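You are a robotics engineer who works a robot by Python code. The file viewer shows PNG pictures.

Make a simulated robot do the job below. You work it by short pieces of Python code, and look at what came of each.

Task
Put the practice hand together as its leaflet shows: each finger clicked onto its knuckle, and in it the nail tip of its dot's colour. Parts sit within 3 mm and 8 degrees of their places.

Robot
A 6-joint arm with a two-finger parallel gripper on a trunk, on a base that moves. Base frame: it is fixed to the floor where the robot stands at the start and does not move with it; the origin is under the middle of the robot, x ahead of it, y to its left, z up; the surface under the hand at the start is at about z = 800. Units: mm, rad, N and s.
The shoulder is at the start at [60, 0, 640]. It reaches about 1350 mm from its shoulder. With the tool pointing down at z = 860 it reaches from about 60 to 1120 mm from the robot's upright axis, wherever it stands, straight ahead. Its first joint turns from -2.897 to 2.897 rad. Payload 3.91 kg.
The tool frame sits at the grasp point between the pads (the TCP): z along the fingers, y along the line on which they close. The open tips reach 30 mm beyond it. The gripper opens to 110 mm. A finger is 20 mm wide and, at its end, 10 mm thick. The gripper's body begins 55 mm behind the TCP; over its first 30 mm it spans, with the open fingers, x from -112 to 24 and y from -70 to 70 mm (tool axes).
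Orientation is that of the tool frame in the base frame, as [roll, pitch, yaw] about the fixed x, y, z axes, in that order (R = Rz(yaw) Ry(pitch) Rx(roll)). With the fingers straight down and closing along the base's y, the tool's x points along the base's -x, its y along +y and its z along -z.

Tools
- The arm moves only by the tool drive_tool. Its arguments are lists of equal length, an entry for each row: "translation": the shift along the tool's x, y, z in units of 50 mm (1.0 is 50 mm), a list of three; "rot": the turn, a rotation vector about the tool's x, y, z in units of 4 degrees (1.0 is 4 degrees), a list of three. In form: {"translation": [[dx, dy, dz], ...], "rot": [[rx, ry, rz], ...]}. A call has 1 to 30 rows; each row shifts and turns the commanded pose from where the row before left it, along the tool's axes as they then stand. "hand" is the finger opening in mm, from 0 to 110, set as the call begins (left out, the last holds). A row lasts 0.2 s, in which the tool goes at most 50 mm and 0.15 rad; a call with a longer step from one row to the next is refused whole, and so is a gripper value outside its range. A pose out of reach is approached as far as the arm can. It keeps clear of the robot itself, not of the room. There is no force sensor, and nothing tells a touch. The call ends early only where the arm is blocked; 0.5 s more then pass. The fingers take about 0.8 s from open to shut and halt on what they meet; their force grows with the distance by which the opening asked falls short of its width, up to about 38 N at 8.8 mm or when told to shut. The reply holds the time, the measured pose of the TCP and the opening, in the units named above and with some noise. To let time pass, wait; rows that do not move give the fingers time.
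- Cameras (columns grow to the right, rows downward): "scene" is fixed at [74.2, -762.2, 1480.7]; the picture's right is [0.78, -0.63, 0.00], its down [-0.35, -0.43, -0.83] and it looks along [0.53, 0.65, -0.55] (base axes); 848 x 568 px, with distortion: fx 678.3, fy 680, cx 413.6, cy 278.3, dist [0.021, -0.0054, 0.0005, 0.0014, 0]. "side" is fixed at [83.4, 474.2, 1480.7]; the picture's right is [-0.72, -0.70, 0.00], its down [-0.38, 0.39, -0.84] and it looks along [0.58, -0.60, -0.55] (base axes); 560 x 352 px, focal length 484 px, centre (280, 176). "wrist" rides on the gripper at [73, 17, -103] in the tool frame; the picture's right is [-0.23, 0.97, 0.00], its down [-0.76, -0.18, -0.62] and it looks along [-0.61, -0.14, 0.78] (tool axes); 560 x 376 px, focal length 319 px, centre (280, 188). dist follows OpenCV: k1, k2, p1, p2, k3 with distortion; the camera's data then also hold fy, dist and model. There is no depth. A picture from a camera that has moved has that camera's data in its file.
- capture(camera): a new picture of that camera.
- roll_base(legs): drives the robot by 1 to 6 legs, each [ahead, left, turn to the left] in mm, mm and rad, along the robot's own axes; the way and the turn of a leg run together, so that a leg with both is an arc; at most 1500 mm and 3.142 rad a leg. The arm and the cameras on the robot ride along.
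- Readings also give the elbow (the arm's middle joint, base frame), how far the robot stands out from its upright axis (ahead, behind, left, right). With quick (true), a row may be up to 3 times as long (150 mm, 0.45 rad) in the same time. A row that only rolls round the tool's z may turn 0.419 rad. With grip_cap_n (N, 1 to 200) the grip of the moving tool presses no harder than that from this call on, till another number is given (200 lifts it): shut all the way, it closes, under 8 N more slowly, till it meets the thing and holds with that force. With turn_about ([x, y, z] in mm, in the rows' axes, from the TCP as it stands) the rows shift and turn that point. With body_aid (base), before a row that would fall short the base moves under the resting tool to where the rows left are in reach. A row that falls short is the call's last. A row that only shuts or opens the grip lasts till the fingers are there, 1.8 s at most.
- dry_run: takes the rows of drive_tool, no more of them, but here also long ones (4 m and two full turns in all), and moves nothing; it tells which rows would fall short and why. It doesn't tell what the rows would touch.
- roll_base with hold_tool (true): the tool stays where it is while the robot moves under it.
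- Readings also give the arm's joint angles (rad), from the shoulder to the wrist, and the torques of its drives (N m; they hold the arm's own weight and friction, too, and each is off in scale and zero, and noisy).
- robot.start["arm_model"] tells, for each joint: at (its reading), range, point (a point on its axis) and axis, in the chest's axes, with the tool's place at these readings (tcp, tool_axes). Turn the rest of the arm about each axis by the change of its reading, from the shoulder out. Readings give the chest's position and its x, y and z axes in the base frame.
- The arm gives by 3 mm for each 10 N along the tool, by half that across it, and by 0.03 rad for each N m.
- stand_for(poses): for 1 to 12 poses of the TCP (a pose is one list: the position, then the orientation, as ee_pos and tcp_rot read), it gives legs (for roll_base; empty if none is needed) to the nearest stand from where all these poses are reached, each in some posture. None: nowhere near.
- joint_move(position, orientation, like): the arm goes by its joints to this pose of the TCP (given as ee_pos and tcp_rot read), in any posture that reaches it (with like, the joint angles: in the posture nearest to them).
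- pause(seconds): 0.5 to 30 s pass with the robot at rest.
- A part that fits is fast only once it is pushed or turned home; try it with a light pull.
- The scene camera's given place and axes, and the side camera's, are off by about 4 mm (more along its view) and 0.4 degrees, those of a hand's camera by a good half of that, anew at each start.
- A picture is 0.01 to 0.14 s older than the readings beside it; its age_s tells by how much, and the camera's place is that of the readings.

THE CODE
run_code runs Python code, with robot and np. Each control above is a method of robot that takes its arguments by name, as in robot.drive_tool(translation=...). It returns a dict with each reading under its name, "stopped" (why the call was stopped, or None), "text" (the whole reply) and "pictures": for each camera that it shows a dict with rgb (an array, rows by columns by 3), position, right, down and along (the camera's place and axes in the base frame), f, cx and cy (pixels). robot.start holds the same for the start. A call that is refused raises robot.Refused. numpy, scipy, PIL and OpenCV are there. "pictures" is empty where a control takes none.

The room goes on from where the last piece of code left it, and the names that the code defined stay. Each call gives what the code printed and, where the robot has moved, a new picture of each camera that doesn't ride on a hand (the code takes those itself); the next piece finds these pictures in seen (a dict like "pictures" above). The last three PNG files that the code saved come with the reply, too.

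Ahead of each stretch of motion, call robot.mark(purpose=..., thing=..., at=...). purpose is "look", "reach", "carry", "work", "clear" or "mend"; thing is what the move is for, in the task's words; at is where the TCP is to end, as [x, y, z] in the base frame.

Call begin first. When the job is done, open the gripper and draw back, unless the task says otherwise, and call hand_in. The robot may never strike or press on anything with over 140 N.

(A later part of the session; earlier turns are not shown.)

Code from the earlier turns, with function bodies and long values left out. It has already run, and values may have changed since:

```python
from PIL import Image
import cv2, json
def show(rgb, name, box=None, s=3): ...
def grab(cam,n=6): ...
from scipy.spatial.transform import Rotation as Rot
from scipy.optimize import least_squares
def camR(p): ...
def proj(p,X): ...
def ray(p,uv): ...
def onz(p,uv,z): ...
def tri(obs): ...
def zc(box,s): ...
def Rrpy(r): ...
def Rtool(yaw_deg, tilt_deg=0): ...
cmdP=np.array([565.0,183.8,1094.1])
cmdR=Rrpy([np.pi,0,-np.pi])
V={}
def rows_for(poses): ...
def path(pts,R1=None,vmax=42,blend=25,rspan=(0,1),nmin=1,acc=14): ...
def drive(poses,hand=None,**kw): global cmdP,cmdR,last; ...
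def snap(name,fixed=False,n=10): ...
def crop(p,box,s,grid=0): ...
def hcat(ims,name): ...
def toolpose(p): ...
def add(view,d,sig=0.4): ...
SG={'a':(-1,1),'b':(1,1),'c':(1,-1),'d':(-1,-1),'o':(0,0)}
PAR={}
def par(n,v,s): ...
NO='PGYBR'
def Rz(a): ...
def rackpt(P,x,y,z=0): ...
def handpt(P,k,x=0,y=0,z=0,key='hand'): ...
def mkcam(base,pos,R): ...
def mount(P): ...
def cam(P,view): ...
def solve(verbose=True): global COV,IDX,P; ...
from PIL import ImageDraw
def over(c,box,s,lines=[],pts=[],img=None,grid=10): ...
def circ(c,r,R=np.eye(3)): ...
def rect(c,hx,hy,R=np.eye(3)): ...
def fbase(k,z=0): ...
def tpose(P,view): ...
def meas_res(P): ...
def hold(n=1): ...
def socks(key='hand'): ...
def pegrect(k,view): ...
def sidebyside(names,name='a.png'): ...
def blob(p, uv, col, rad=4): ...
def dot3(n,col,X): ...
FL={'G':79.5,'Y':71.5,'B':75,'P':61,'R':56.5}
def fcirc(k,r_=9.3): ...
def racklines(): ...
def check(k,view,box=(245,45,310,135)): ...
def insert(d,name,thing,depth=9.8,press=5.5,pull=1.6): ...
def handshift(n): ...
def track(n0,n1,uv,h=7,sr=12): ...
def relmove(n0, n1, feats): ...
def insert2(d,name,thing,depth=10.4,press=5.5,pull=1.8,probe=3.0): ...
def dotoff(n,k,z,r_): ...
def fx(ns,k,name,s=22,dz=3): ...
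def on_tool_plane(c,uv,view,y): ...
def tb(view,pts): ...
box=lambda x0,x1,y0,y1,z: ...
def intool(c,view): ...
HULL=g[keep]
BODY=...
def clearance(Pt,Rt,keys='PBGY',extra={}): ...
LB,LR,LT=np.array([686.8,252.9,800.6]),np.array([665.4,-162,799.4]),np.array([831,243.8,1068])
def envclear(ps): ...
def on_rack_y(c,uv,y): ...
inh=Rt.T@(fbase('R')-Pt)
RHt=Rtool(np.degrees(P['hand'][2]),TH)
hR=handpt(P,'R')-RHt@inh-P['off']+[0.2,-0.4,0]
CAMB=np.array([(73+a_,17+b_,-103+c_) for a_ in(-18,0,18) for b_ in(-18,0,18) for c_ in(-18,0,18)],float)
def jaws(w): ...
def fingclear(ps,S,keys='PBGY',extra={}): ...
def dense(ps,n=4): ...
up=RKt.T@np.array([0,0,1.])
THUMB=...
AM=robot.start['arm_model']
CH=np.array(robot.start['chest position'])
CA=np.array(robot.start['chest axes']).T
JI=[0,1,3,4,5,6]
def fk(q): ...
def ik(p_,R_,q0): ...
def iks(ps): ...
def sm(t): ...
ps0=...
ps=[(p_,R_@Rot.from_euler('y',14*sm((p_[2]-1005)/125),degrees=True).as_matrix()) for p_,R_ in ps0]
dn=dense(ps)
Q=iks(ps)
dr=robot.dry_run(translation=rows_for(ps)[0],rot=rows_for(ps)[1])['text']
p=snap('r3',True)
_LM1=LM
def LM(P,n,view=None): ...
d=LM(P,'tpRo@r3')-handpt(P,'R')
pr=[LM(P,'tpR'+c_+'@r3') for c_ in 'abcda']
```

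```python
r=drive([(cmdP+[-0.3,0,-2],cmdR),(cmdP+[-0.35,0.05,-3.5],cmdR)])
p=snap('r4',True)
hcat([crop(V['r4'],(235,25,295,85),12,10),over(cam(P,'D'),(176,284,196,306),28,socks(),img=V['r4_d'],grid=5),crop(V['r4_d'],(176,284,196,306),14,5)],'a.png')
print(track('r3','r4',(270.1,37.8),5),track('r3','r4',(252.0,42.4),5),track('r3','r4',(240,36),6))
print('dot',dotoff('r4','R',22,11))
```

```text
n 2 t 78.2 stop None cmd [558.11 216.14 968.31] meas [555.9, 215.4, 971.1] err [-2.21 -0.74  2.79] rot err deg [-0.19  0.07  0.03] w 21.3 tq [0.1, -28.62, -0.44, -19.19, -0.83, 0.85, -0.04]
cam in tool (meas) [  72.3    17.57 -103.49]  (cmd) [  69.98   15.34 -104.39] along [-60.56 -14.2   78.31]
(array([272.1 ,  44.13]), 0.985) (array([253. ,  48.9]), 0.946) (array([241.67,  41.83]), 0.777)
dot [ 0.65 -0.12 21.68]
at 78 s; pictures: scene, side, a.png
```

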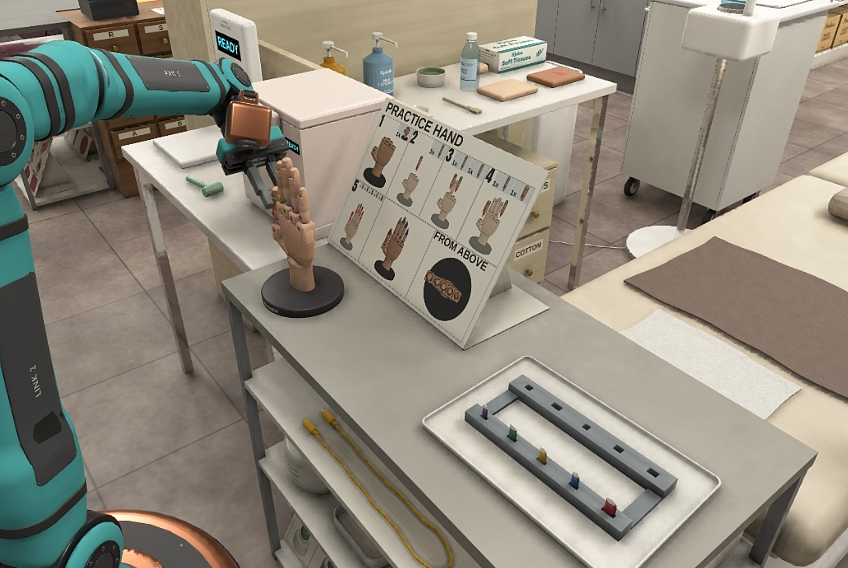

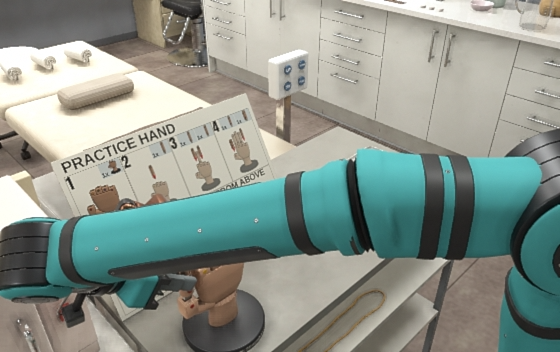

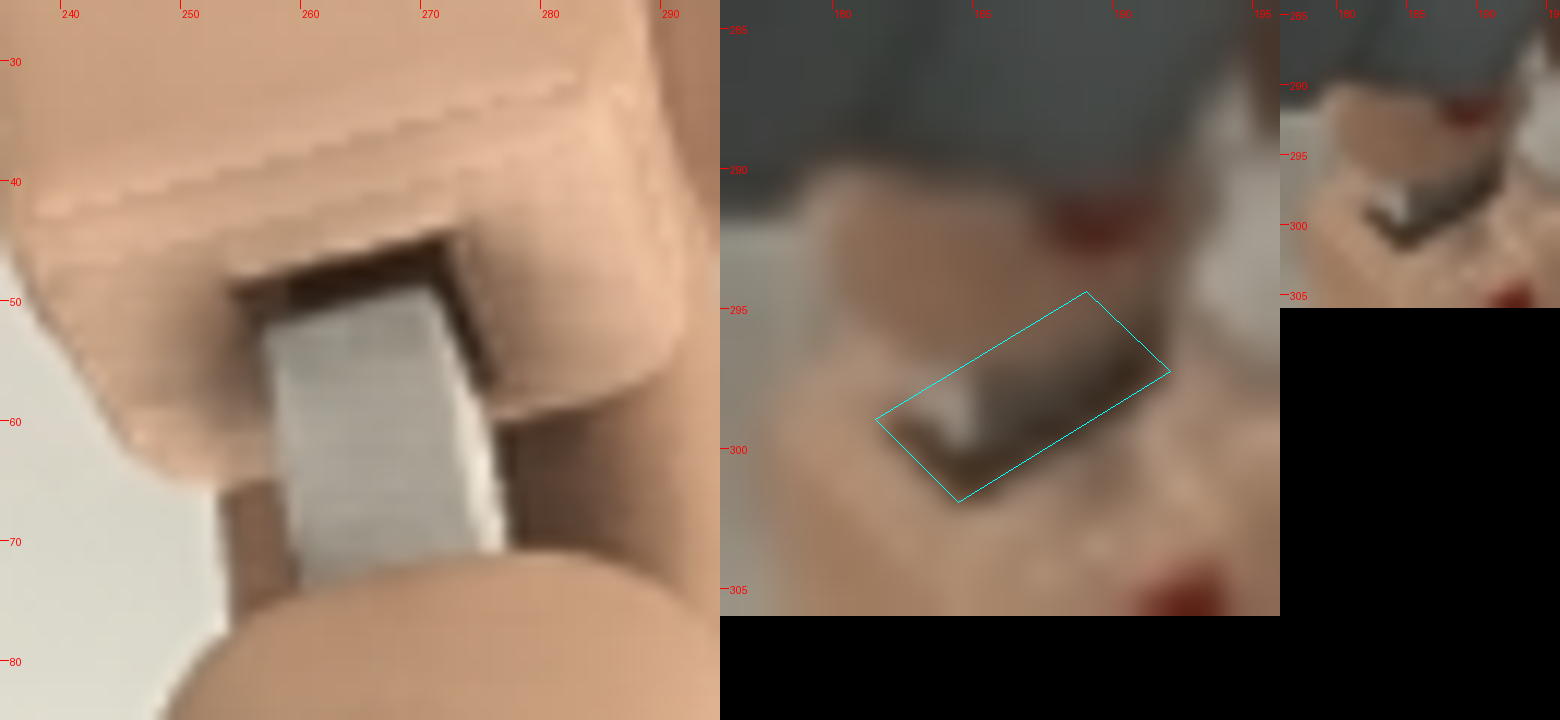

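```python
par('v_r4',np.zeros(6),[1.0]*3+[0.0007]*3)
add('r4',{'hRa':(253.6,48.8),'hRb':(272.4,44.0),'hRc':(277.0,57.4),'tpRa@r4':(257.0,52.2),'tpRb@r4':(271.0,48.5)},0.4)
add('D',{'tpRa@r4':(184.7,300.2),'tpRb@r4':(182.0,297.8)},0.4)
solve(False); d=LM(P,'tpRo@r4')-handpt(P,'R'); print(P['v_r4'],P['v_r3'],'peg-socket',d,LM(P,'tpRo@r3')-handpt(P,'R'))
assert np.abs(d[:2]).max()<1.0
d[1]-=0.15
ok=insert2(d,'r5','click thumb onto its knuckle',depth=10.2,press=5.0,pull=1.5)
ns=[n for n in('r4','r5a','r5b','r5c') if n in V]
hcat([crop(V[n],(235,25,315,205),4.5,10) for n in ns],'a.png')
hcat([crop(V[n+'_d'],(172,280,202,315),12,10) for n in ns],'b.png')
```

```text
[-0.31 -0.41  1.2   0.   -0.   -0.  ] [-0.22  0.    0.96 -0.   -0.   -0.  ] peg-socket [ 0.   -0.36  1.35] [0.44 0.04 4.6 ]
n 3 t 79.2 stop None cmd [558.11 216.65 963.96] meas [556.9, 216.0, 965.3] err [-1.21 -0.65  1.34] rot err deg [-0.18  0.14 -0.05] w 21.3 tq [-0.28, -29.28, -0.49, -18.71, -0.76, 0.8, -0.01]
force ~ 1.0
cam in tool (meas) [  71.65   17.38 -103.68]  (cmd) [  70.54   16.35 -103.72] along [-60.47 -14.03  78.41]
n 5 t 80.2 stop None cmd [558.11 216.65 951.76] meas [557.7, 215.9, 958.7] err [-0.41 -0.75  6.94] rot err deg [-0.27 -0.38 -0.  ] w 21.3 tq [-1.04, -19.98, -0.16, -11.63, 1.48, -0.82, -0.13]
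force ~ 15.1
cam in tool (meas) [  72.68   15.25 -103.81]  (cmd) [  67.25   14.81 -107.43] along [-60.71 -14.19  78.19]
n 3 t 81.0 stop None cmd [558.11 216.65 958.26] meas [557.8, 215.8, 958.7] err [-0.31 -0.85  0.44] rot err deg [-0.26 -0.3  -0.09] w 21.3 tq [0.25, -28.85, -0.36, -19.73, -1.0, 0.14, -0.22]
force ~ -1.1
cam in tool (meas) [  72.68   15.04 -103.84]  (cmd) [  72.17   14.91 -103.18] along [-60.71 -14.04  78.21]
at 81 s; pictures: scene, side, a.png, b.png
```

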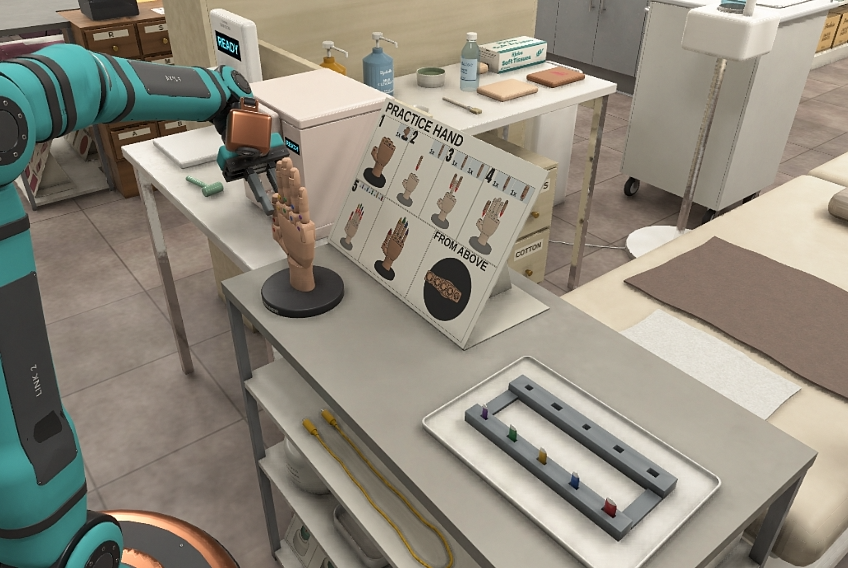

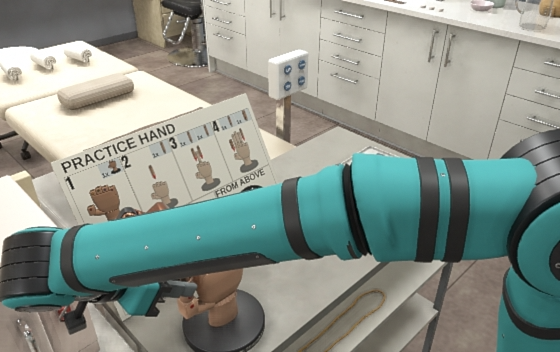

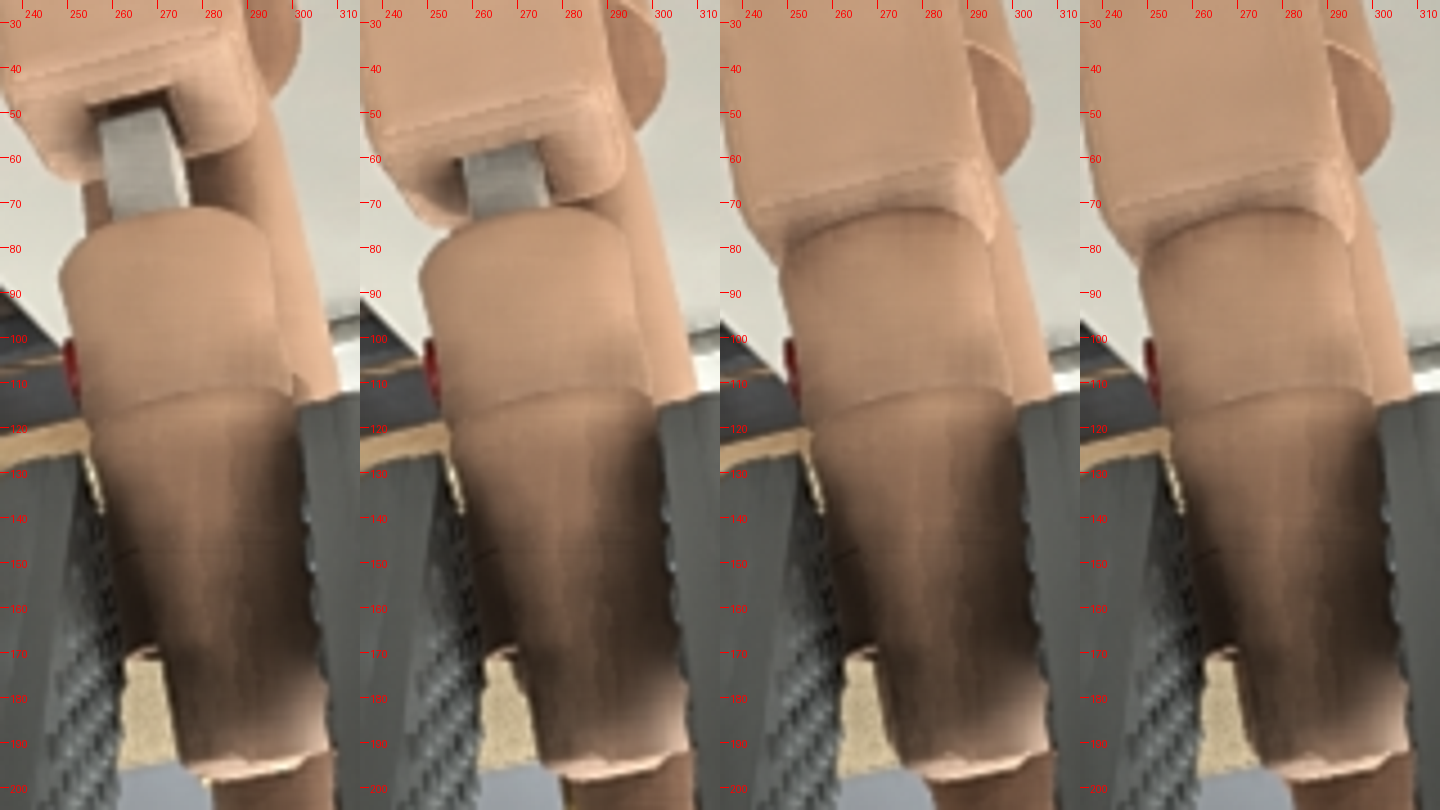

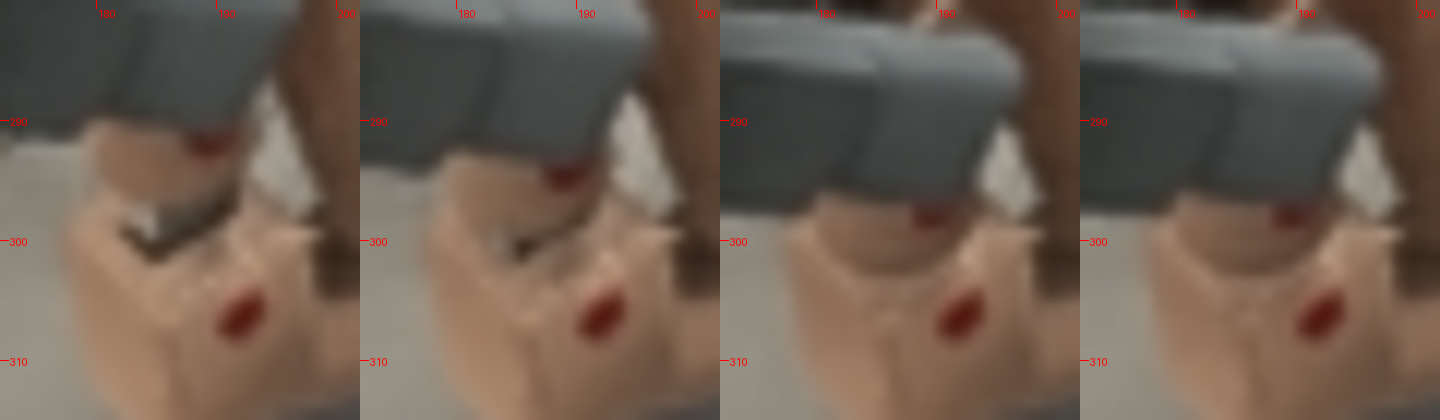

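```python
r=drive([(cmdP+[0,0,1.3],cmdR)]*2); print('force',(r['joint torques'][3]+19.0)/0.5)
p=snap('r5d',True)
hcat([crop(V[n],(230,25,315,125),6,10) for n in('r5b','r5d')],'a.png')
print(track('r5b','r5d',(240,66),7,5),track('r5b','r5d',(290,62),7,5),track('r5b','r5d',(251,106),7,5))
```

```text
n 2 t 81.5 stop None cmd [558.11 216.65 959.56] meas [557.8, 215.8, 958.8] err [-0.31 -0.85 -0.76] rot err deg [-0.09 -0.31 -0.03] w 21.3 tq [1.54, -33.01, -0.19, -20.59, -1.75, 1.62, -0.23]
force -3.1799999999999997
cam in tool (meas) [  72.91   15.16 -103.67]  (cmd) [  73.01   14.91 -102.47] along [-60.82 -14.15  78.11]
(array([240.  ,  66.17]), 0.997) (array([290.,  62.]), 0.993) (array([251.  , 106.17]), 0.997)
at 82 s; pictures: scene, side, a.png
```

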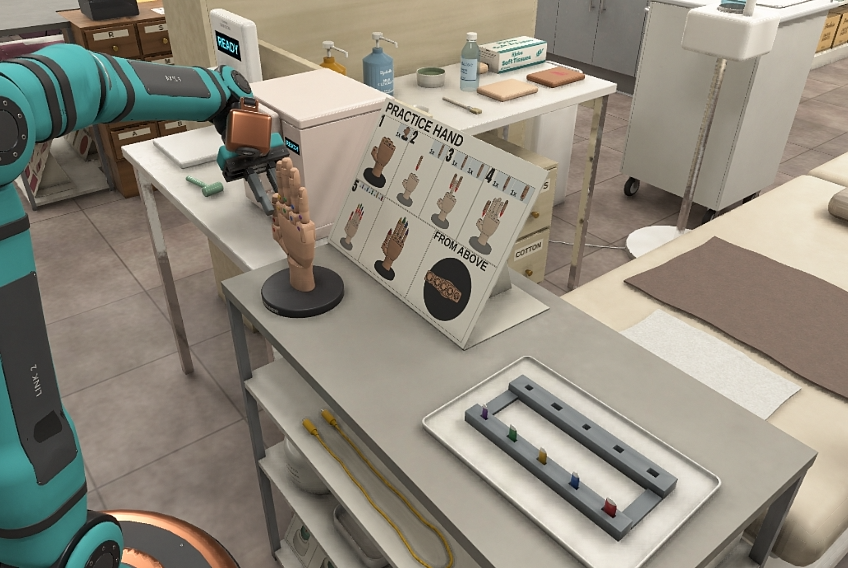

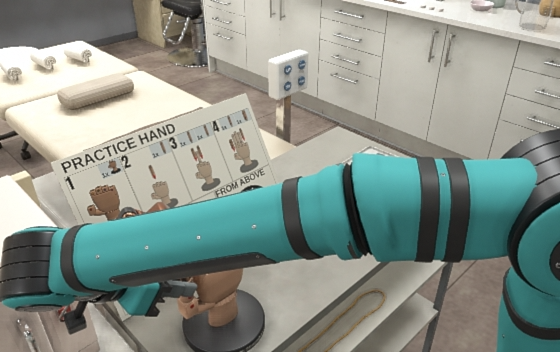

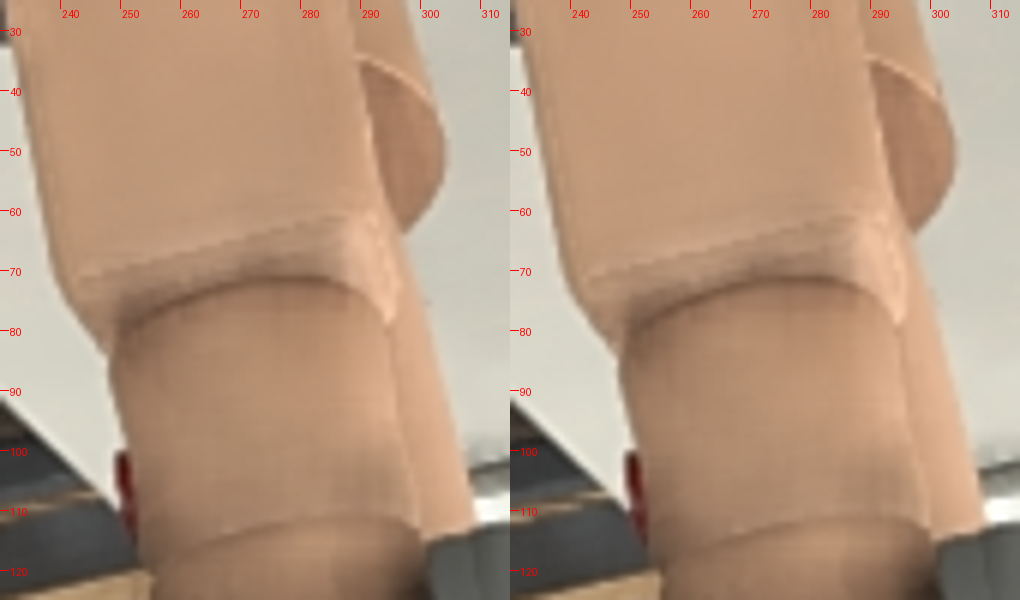

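```python
eu=(LR-LB)/np.linalg.norm(LR-LB); ev=(LT-LB); ev-=eu*(ev@eu); ev/=np.linalg.norm(ev)
def rectify(c,img,u0,u1,v0,v1,s):
    uu,vv=np.meshgrid(u0+np.arange(int((u1-u0)*s))/s,v1-np.arange(int((v1-v0)*s))/s)
    X=LB+uu.reshape(-1,1)*eu+vv.reshape(-1,1)*ev; m=(proj(c,X)-.5).reshape(*uu.shape,2).astype(np.float32)
    return Image.fromarray(cv2.remap(img,m[...,0],m[...,1],cv2.INTER_CUBIC))
hcat([rectify(cam(P,n),V[n]['rgb'],170,240,55,140,10) for n in('h1','y3')],'a.png')
hcat([rectify(cam(P,'w0'),V['w0']['rgb'],20,140,10,150,6),rectify(cam(P,'h1'),V['h1']['rgb'],290,390,20,120,7)],'b.png')
```

```text
at 82 s; pictures: a.png, b.png
```

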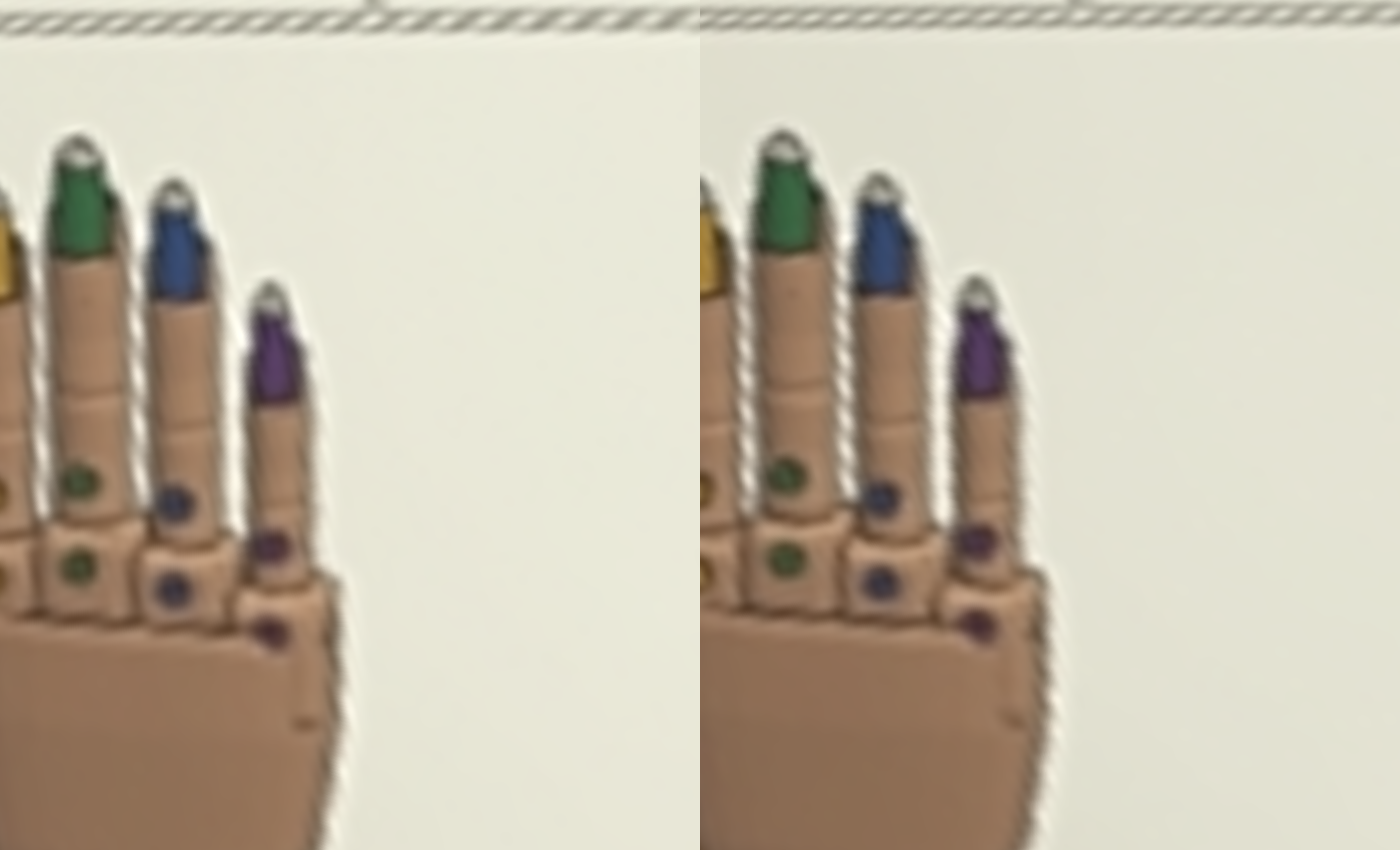

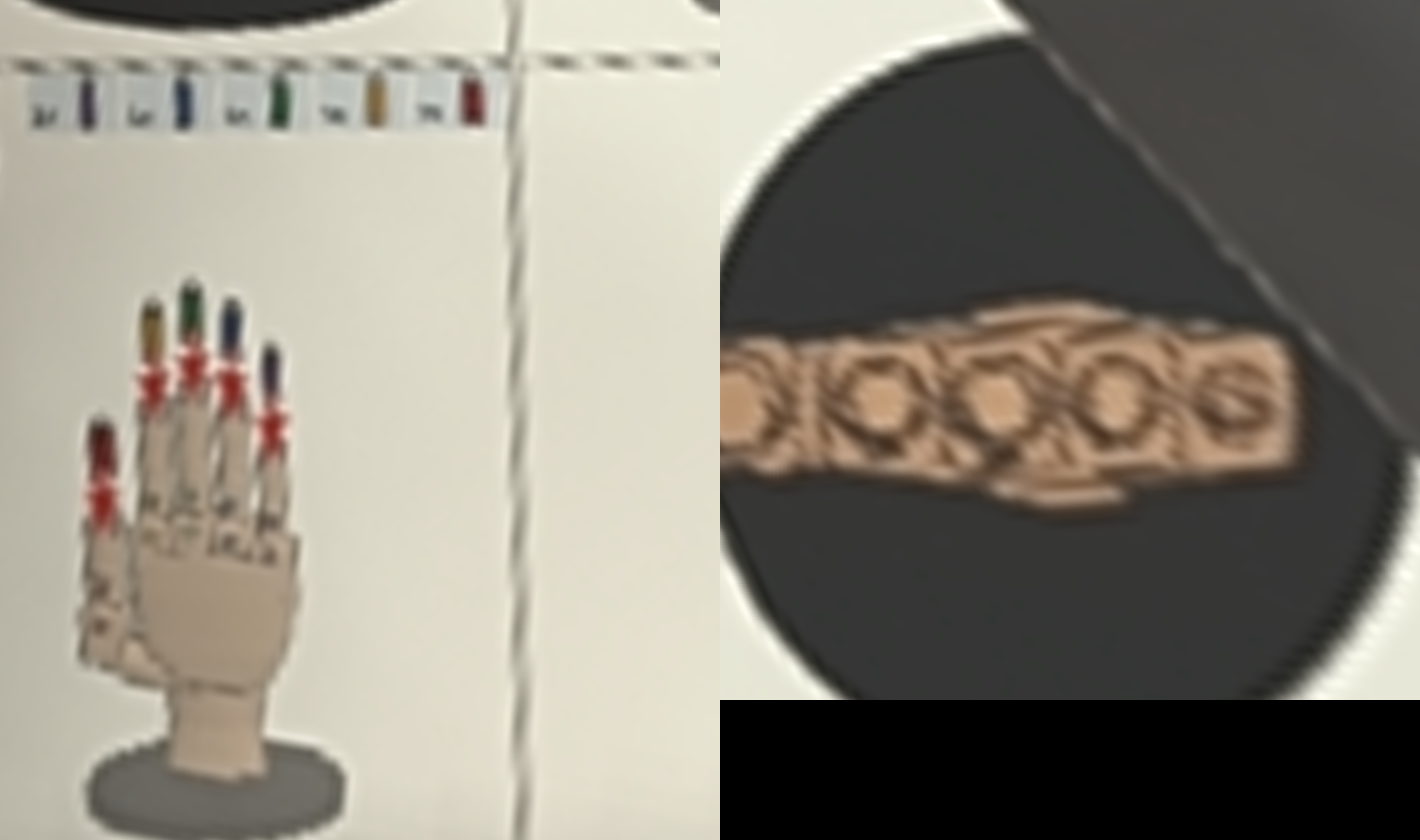

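```python
def ortho(view,c0,yaw,half=(14,14),s=16,marks=[]):
    # picture projected on the level plane through c0; right = +x, up = +y
    c=cam(P,view); n=[int(2*h*s) for h in half]
    xx,yy=np.meshgrid(-half[0]+(np.arange(n[0])+.5)/s,half[1]-(np.arange(n[1])+.5)/s)
    X=np.array(c0)+np.stack([xx,yy,0*xx],-1).reshape(-1,3)@Rz(yaw).T
    m=(proj(c,X)-.5).reshape(*xx.shape,2).astype(np.float32)
    im=Image.fromarray(cv2.remap(V[view]['rgb'],m[...,0],m[...,1],cv2.INTER_CUBIC)); d=ImageDraw.Draw(im)
    for gx in range(-int(half[0])//2*2,int(half[0])+1,2):
        for gy in range(-int(half[1])//2*2,int(half[1])+1,2):
            u,v=(gx+half[0])*s,(half[1]-gy)*s; q=2 if gx==0 or gy==0 else 0.6; d.ellipse([u-q,v-q,u+q,v+q],fill=(0,255,255))
    for L in marks: d.line([((x+half[0])*s,(half[1]-y)*s) for x,y in L],fill=(255,0,255))
    d.text((3,3),view,fill=(255,0,0)); return im
def nbase(k,z=0): return rackpt(P,0,(2-NO.index(k))*P['rk'][4],z)
ry=P['rack'][3]
hcat([ortho(v,nbase(k,16.8),ry,(7,10),22) for v,k in(('p1','G'),('y1','Y'),('g1','B'),('t3','R'),('b1','P'))],'a.png')
hy_=P['hand'][2]
hcat([ortho('p1',fbase('R',42.3),ry,(14,14),14),ortho('g1',fbase('Y',57.5),ry,(14,14),14),ortho('y1',fbase('P',46.5),ry,(14,14),14),ortho('t3',fbase('G',65),ry,(14,14),14)],'b.png')
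hcat([ortho('b3',handpt(P,'Y',0,0,57.3),hy_,(14,14),14),ortho('b3',handpt(P,'G',0,0,64.7),hy_,(14,14),14),ortho('h6',handpt(P,'G',0,0,64.7),hy_,(14,14),14),ortho('y5',handpt(P,'Y',0,0,57.3),hy_,(14,14),14)],'c.png')
```

```text
at 82 s; pictures: a.png, b.png, c.png
```

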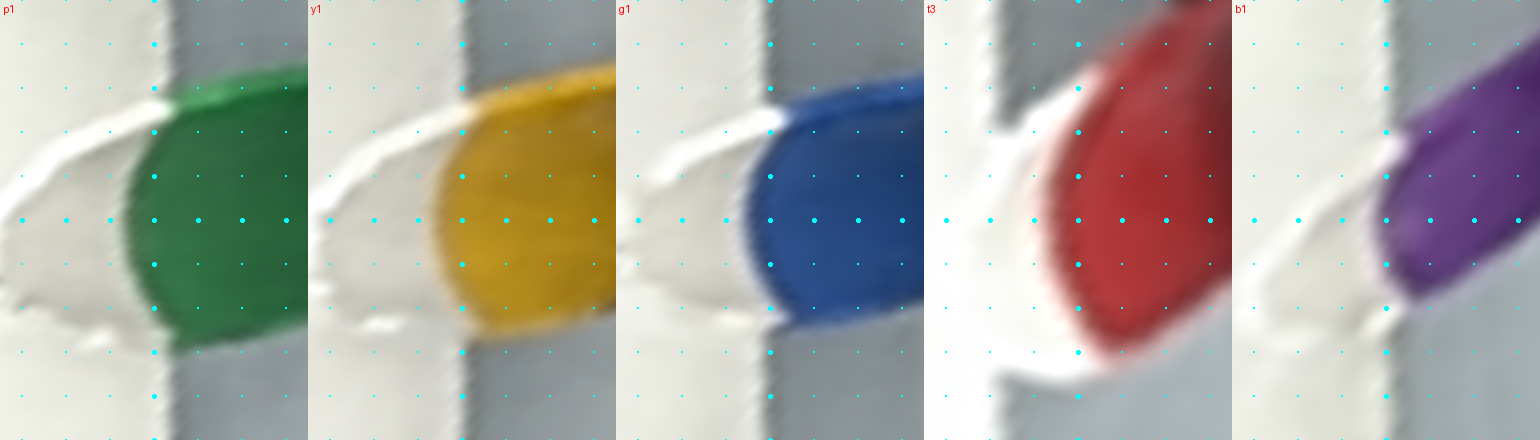

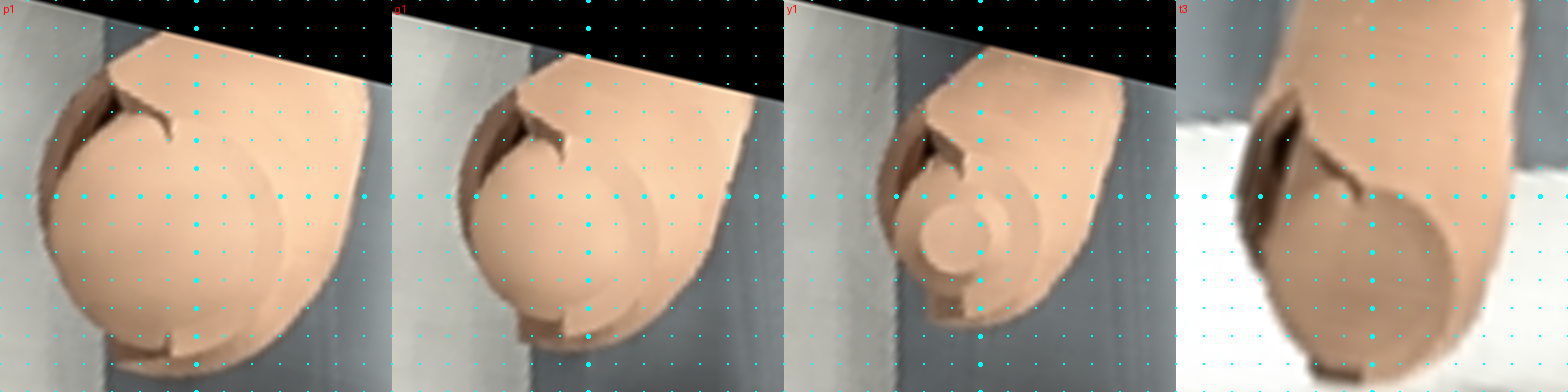

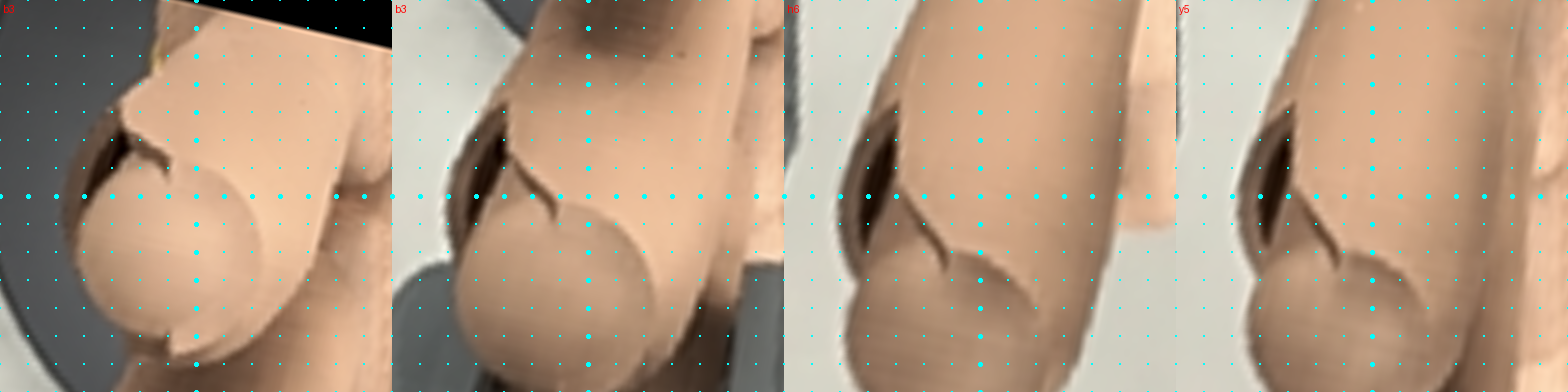

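```python
FR={'P':7.6,'B':8.7,'G':9.8,'Y':9.2,'R':11.3}
def nail_arc(k,Ro=None,t=1.0,w=None):
    Ro=FR[k]-1.45 if Ro is None else Ro; w=(P['sw'][NO.index(k)]-1.5) if w is None else w
    h=np.arcsin(w/2/Ro); a=np.linspace(-h,h,15); Ri=Ro-t
    pts=np.r_[np.c_[-Ro*np.cos(a),Ro*np.sin(a)],np.c_[-Ri*np.cos(a[::-1]),Ri*np.sin(a[::-1])]]; pts=np.r_[pts,pts[:1]]
    cx=(pts[:,0].min()+pts[:,0].max())/2
    return np.c_[pts[:,0]-cx,pts[:,1],np.zeros(len(pts))],cx
def nail_lines(k,c0,R_,zs=(0,16.8),**kw):
    A,_=nail_arc(k,**kw); L=[c0+(A+[0,0,z])@R_.T for z in zs]
    return L+[[L[0][i],L[-1][i]] for i in(0,14,15,29)]
Rk=Rz(P['rack'][3])
L=sum([nail_lines(k,nbase(k),Rk) for k in NO],[])+[[nbase(k),nbase(k,24.8)] for k in NO]
over(cam(P,'r1'),(0,70,200,180),8,L).save('a.png')
hcat([over(cam(P,'p1'),(35,35,100,95),11,L),over(cam(P,'g1'),(105,110,160,170),11,L)],'b.png')
for k in NO: A,cx=nail_arc(k); print(k,round(cx,2),np.ptp(A,axis=0))
```

```text
P -4.77 [2.76 9.26 0.  ]
G -6.61 [ 3.47 12.49  0.  ]
Y -6.02 [ 3.45 11.95  0.  ]
B -5.46 [ 3.58 11.74  0.  ]
R -7.74 [ 4.22 15.21  0.  ]
at 82 s; pictures: a.png, b.png
```

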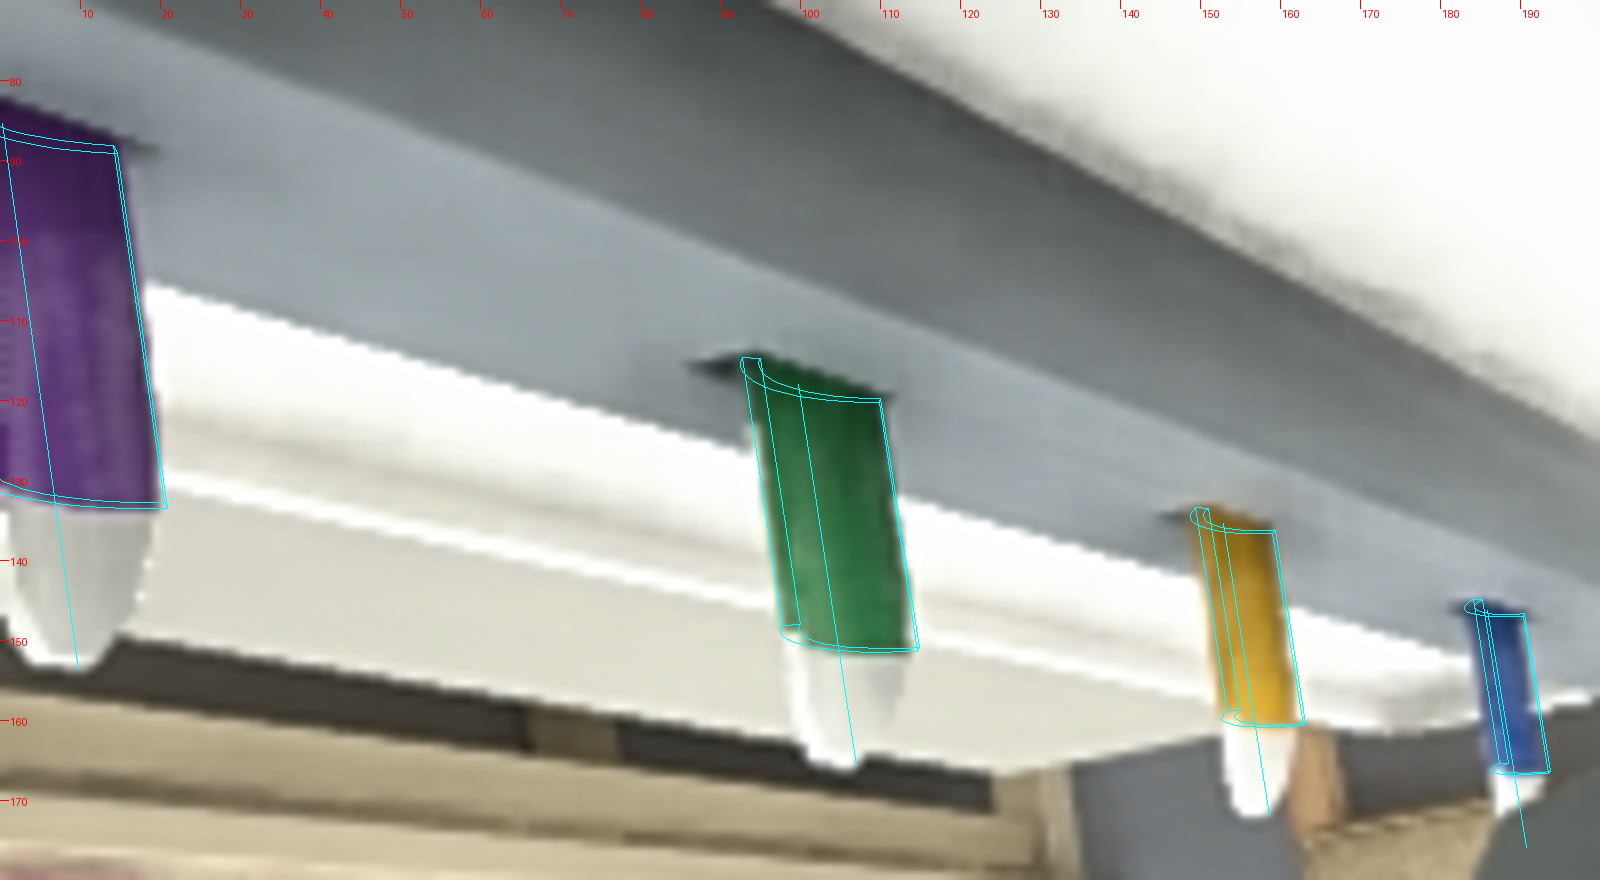

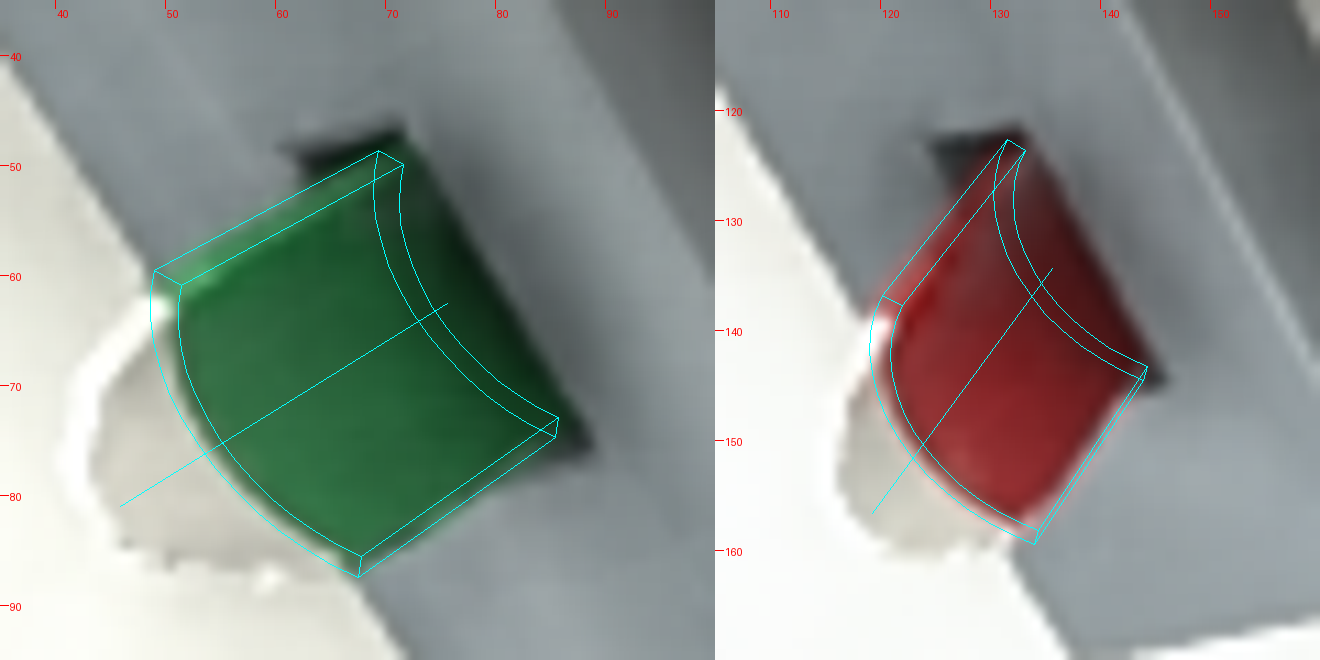

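```python
NH=24.8; OUT=15.0
def nail_target(k,Rt,depth):
    _,cx=nail_arc(k); tipc=handpt(P,k,cx,0,FL[k]+OUT-depth); return tipc-Rt[:,2]*30
for th in(15,20,25,30,35):
    Rt=Rtool(np.degrees(P['hand'][2]),th); pt=nail_target('R',Rt,11.3)
    print(th,pt,[fingclear([(pt,Rt)],S)[:2] for S in(HULL[::3],BODY,jaws(3),jaws(16))],fingclear([(pt,Rt)],jaws(3),'R'))
THN=25; DEP=11.3
RKn=Rtool(np.degrees(P['rack'][3]),THN)
gN=nbase('R',NH-DEP)-RKn[:,2]*30-P['off']+[0.5,-0.2,-0.3]
ps0=path([cmdP+[0,14,30],[558,226,1105],[556,60,1105],[gN[0],gN[1]+12,930],[gN[0],gN[1]+3,gN[2]+25],gN+[0,0,14]],RKn,vmax=48,blend=[15,45,45,25,6],rspan=(.04,.3),acc=12)
ps=ps0; dn=dense(ps); Q=iks(ps)
print(len(ps),Q[:,5].max(),envclear(dn),[fingclear(dn,S,'PBGYR') for S in(HULL[::7],BODY,CAMB,jaws(40))])
print(np.array([q[0] for q in ps]))
```

```text
15 [ 548.42  204.34 1001.08] [(5.9, 'G'), (24.3, 'Y'), (11.0, 'Y'), (11.0, 'Y')] (3.0, 'R', 0)
20 [ 548.54  206.83 1000.3 ] [(10.7, 'G'), (29.7, 'Y'), (11.4, 'Y'), (11.4, 'Y')] (2.2, 'R', 0)
25 [548.66 209.25 999.29] [(14.9, 'G'), (35.4, 'Y'), (11.9, 'Y'), (11.9, 'Y')] (1.3, 'R', 0)
30 [548.77 211.57 998.09] [(19.6, 'G'), (41.2, 'Y'), (12.5, 'Y'), (12.4, 'Y')] (0.4, 'R', 0)
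35 [548.88 213.77 996.68] [(25.3, 'G'), (47.1, 'Y'), (13.1, 'Y'), (13.1, 'Y')] (0.0, 'R', 0)
23 1.9053531975698024 {'leaflet': (144.5, 0, 3), 'cabinet': (25.6, 0, 1)} [(17.1, 'Y', 0), (51.3, 'R', 0), (76.0, 'G', 37), (7.4, 'R', 0)]
[[ 558.11  220.14  967.05]
 [ 558.11  227.85  985.53]
 [ 558.08  229.53 1017.17]
 [ 558.04  227.75 1060.78]
 [ 557.76  206.12 1099.97]
 [ 557.2   159.66 1105.  ]
 [ 556.63  112.47 1105.  ]
 [ 556.55   65.41 1102.23]
 [ 557.81   19.47 1091.76]
 [ 559.79  -25.36 1077.17]
 [ 561.79  -70.19 1062.56]
 [ 563.78 -115.02 1047.95]
 [ 565.77 -159.85 1033.33]
 [ 567.76 -204.67 1018.72]
 [ 569.76 -249.5  1004.1 ]
 [ 571.75 -294.33  989.49]
 [ 573.74 -339.16  974.88]
 [ 575.73 -383.98  960.26]
 [ 577.73 -428.81  945.65]
 [ 579.48 -468.9   929.2 ]
 [ 579.86 -482.53  901.25]
 [ 579.86 -486.67  881.63]
 [ 579.86 -488.82  873.66]]
at 82 s; pictures: none, as the robot has not moved
```

```python
THN=22
RKn=Rtool(np.degrees(P['rack'][3]),THN)
gN=nbase('R',NH-DEP)-RKn[:,2]*30-P['off']+[0.6,-0.2,-0.3]
robot.mark(purpose='clear',thing='thumb (red dot)',at=cmdP.round().tolist())
r=drive(hold(1),hand=36)
p=snap('r6',True)
ps=path([cmdP+[0,14,30],[558,226,1105],[556,60,1105],[gN[0],gN[1]+14,925],[gN[0],gN[1]+3,gN[2]+25],gN],RKn,vmax=47,blend=[15,45,45,25,6],rspan=(.04,.3),acc=11)
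dn=dense(ps); print(len(ps),iks(ps)[:,5].max(),[fingclear(dn,S,'PBGYR') for S in(HULL[::7],BODY,CAMB,jaws(36))])
dr=robot.dry_run(translation=rows_for(ps)[0],rot=rows_for(ps)[1])['text']; print(dr); assert dr.startswith('every')
robot.mark(purpose='reach',thing='red nail tip',at=gN.round().tolist())
r=drive(ps)
p=snap('nr1',True)
def rackall(): return racklines()+sum([nail_lines(k,nbase(k),Rz(P['rack'][3])) for k in NO],[])
over(cam(P,'nr1'),(200,0,480,200),5.5,rackall()).save('a.png')
hcat([crop(V['r6'],(210,0,340,250),4,10),crop(V['nr1_d'],(170,200,255,325),8,10)],'b.png')
handshift('nr1')
```

```text
n 1 t 82.1 stop None cmd [558.11 216.65 959.56] meas [556.3, 214.6, 961.3] err [-1.81 -2.05  1.74] rot err deg [0.27 0.01 0.02] w 36.4 tq [0.16, -29.2, -0.26, -18.9, -0.74, 0.98, -0.1]
cam in tool (meas) [  73.96   18.69 -103.72]  (cmd) [  70.78   16.95 -103.55] along [-60.71 -14.17  78.2 ]
24 1.9009869881432953 [(17.0, 'Y', 0), (51.1, 'R', 0), (81.8, 'G', 39), (5.4, 'R', 0)]
every row is in reach
n 24 t 88.2 stop None cmd [ 579.99 -490.26  860.28] meas [577.3, -492.5, 863.1] err [-2.69 -2.24  2.82] rot err deg [-0.01  0.19 -0.11] w 36.4 tq [-0.59, -34.09, -0.2, -19.85, -0.44, -0.12, 0.01]
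cam in tool (meas) [  73.77   17.22 -102.89]  (cmd) [  70.69   14.9  -104.62] along [-60.65 -14.13  78.25]
P [-0.02  0.02] B [-0.1  -0.01] G [-0.27  0.06] Y [-0.15  0.02] R [-0.14  0.  ]
at 88 s; pictures: scene, side, a.png, b.png
```

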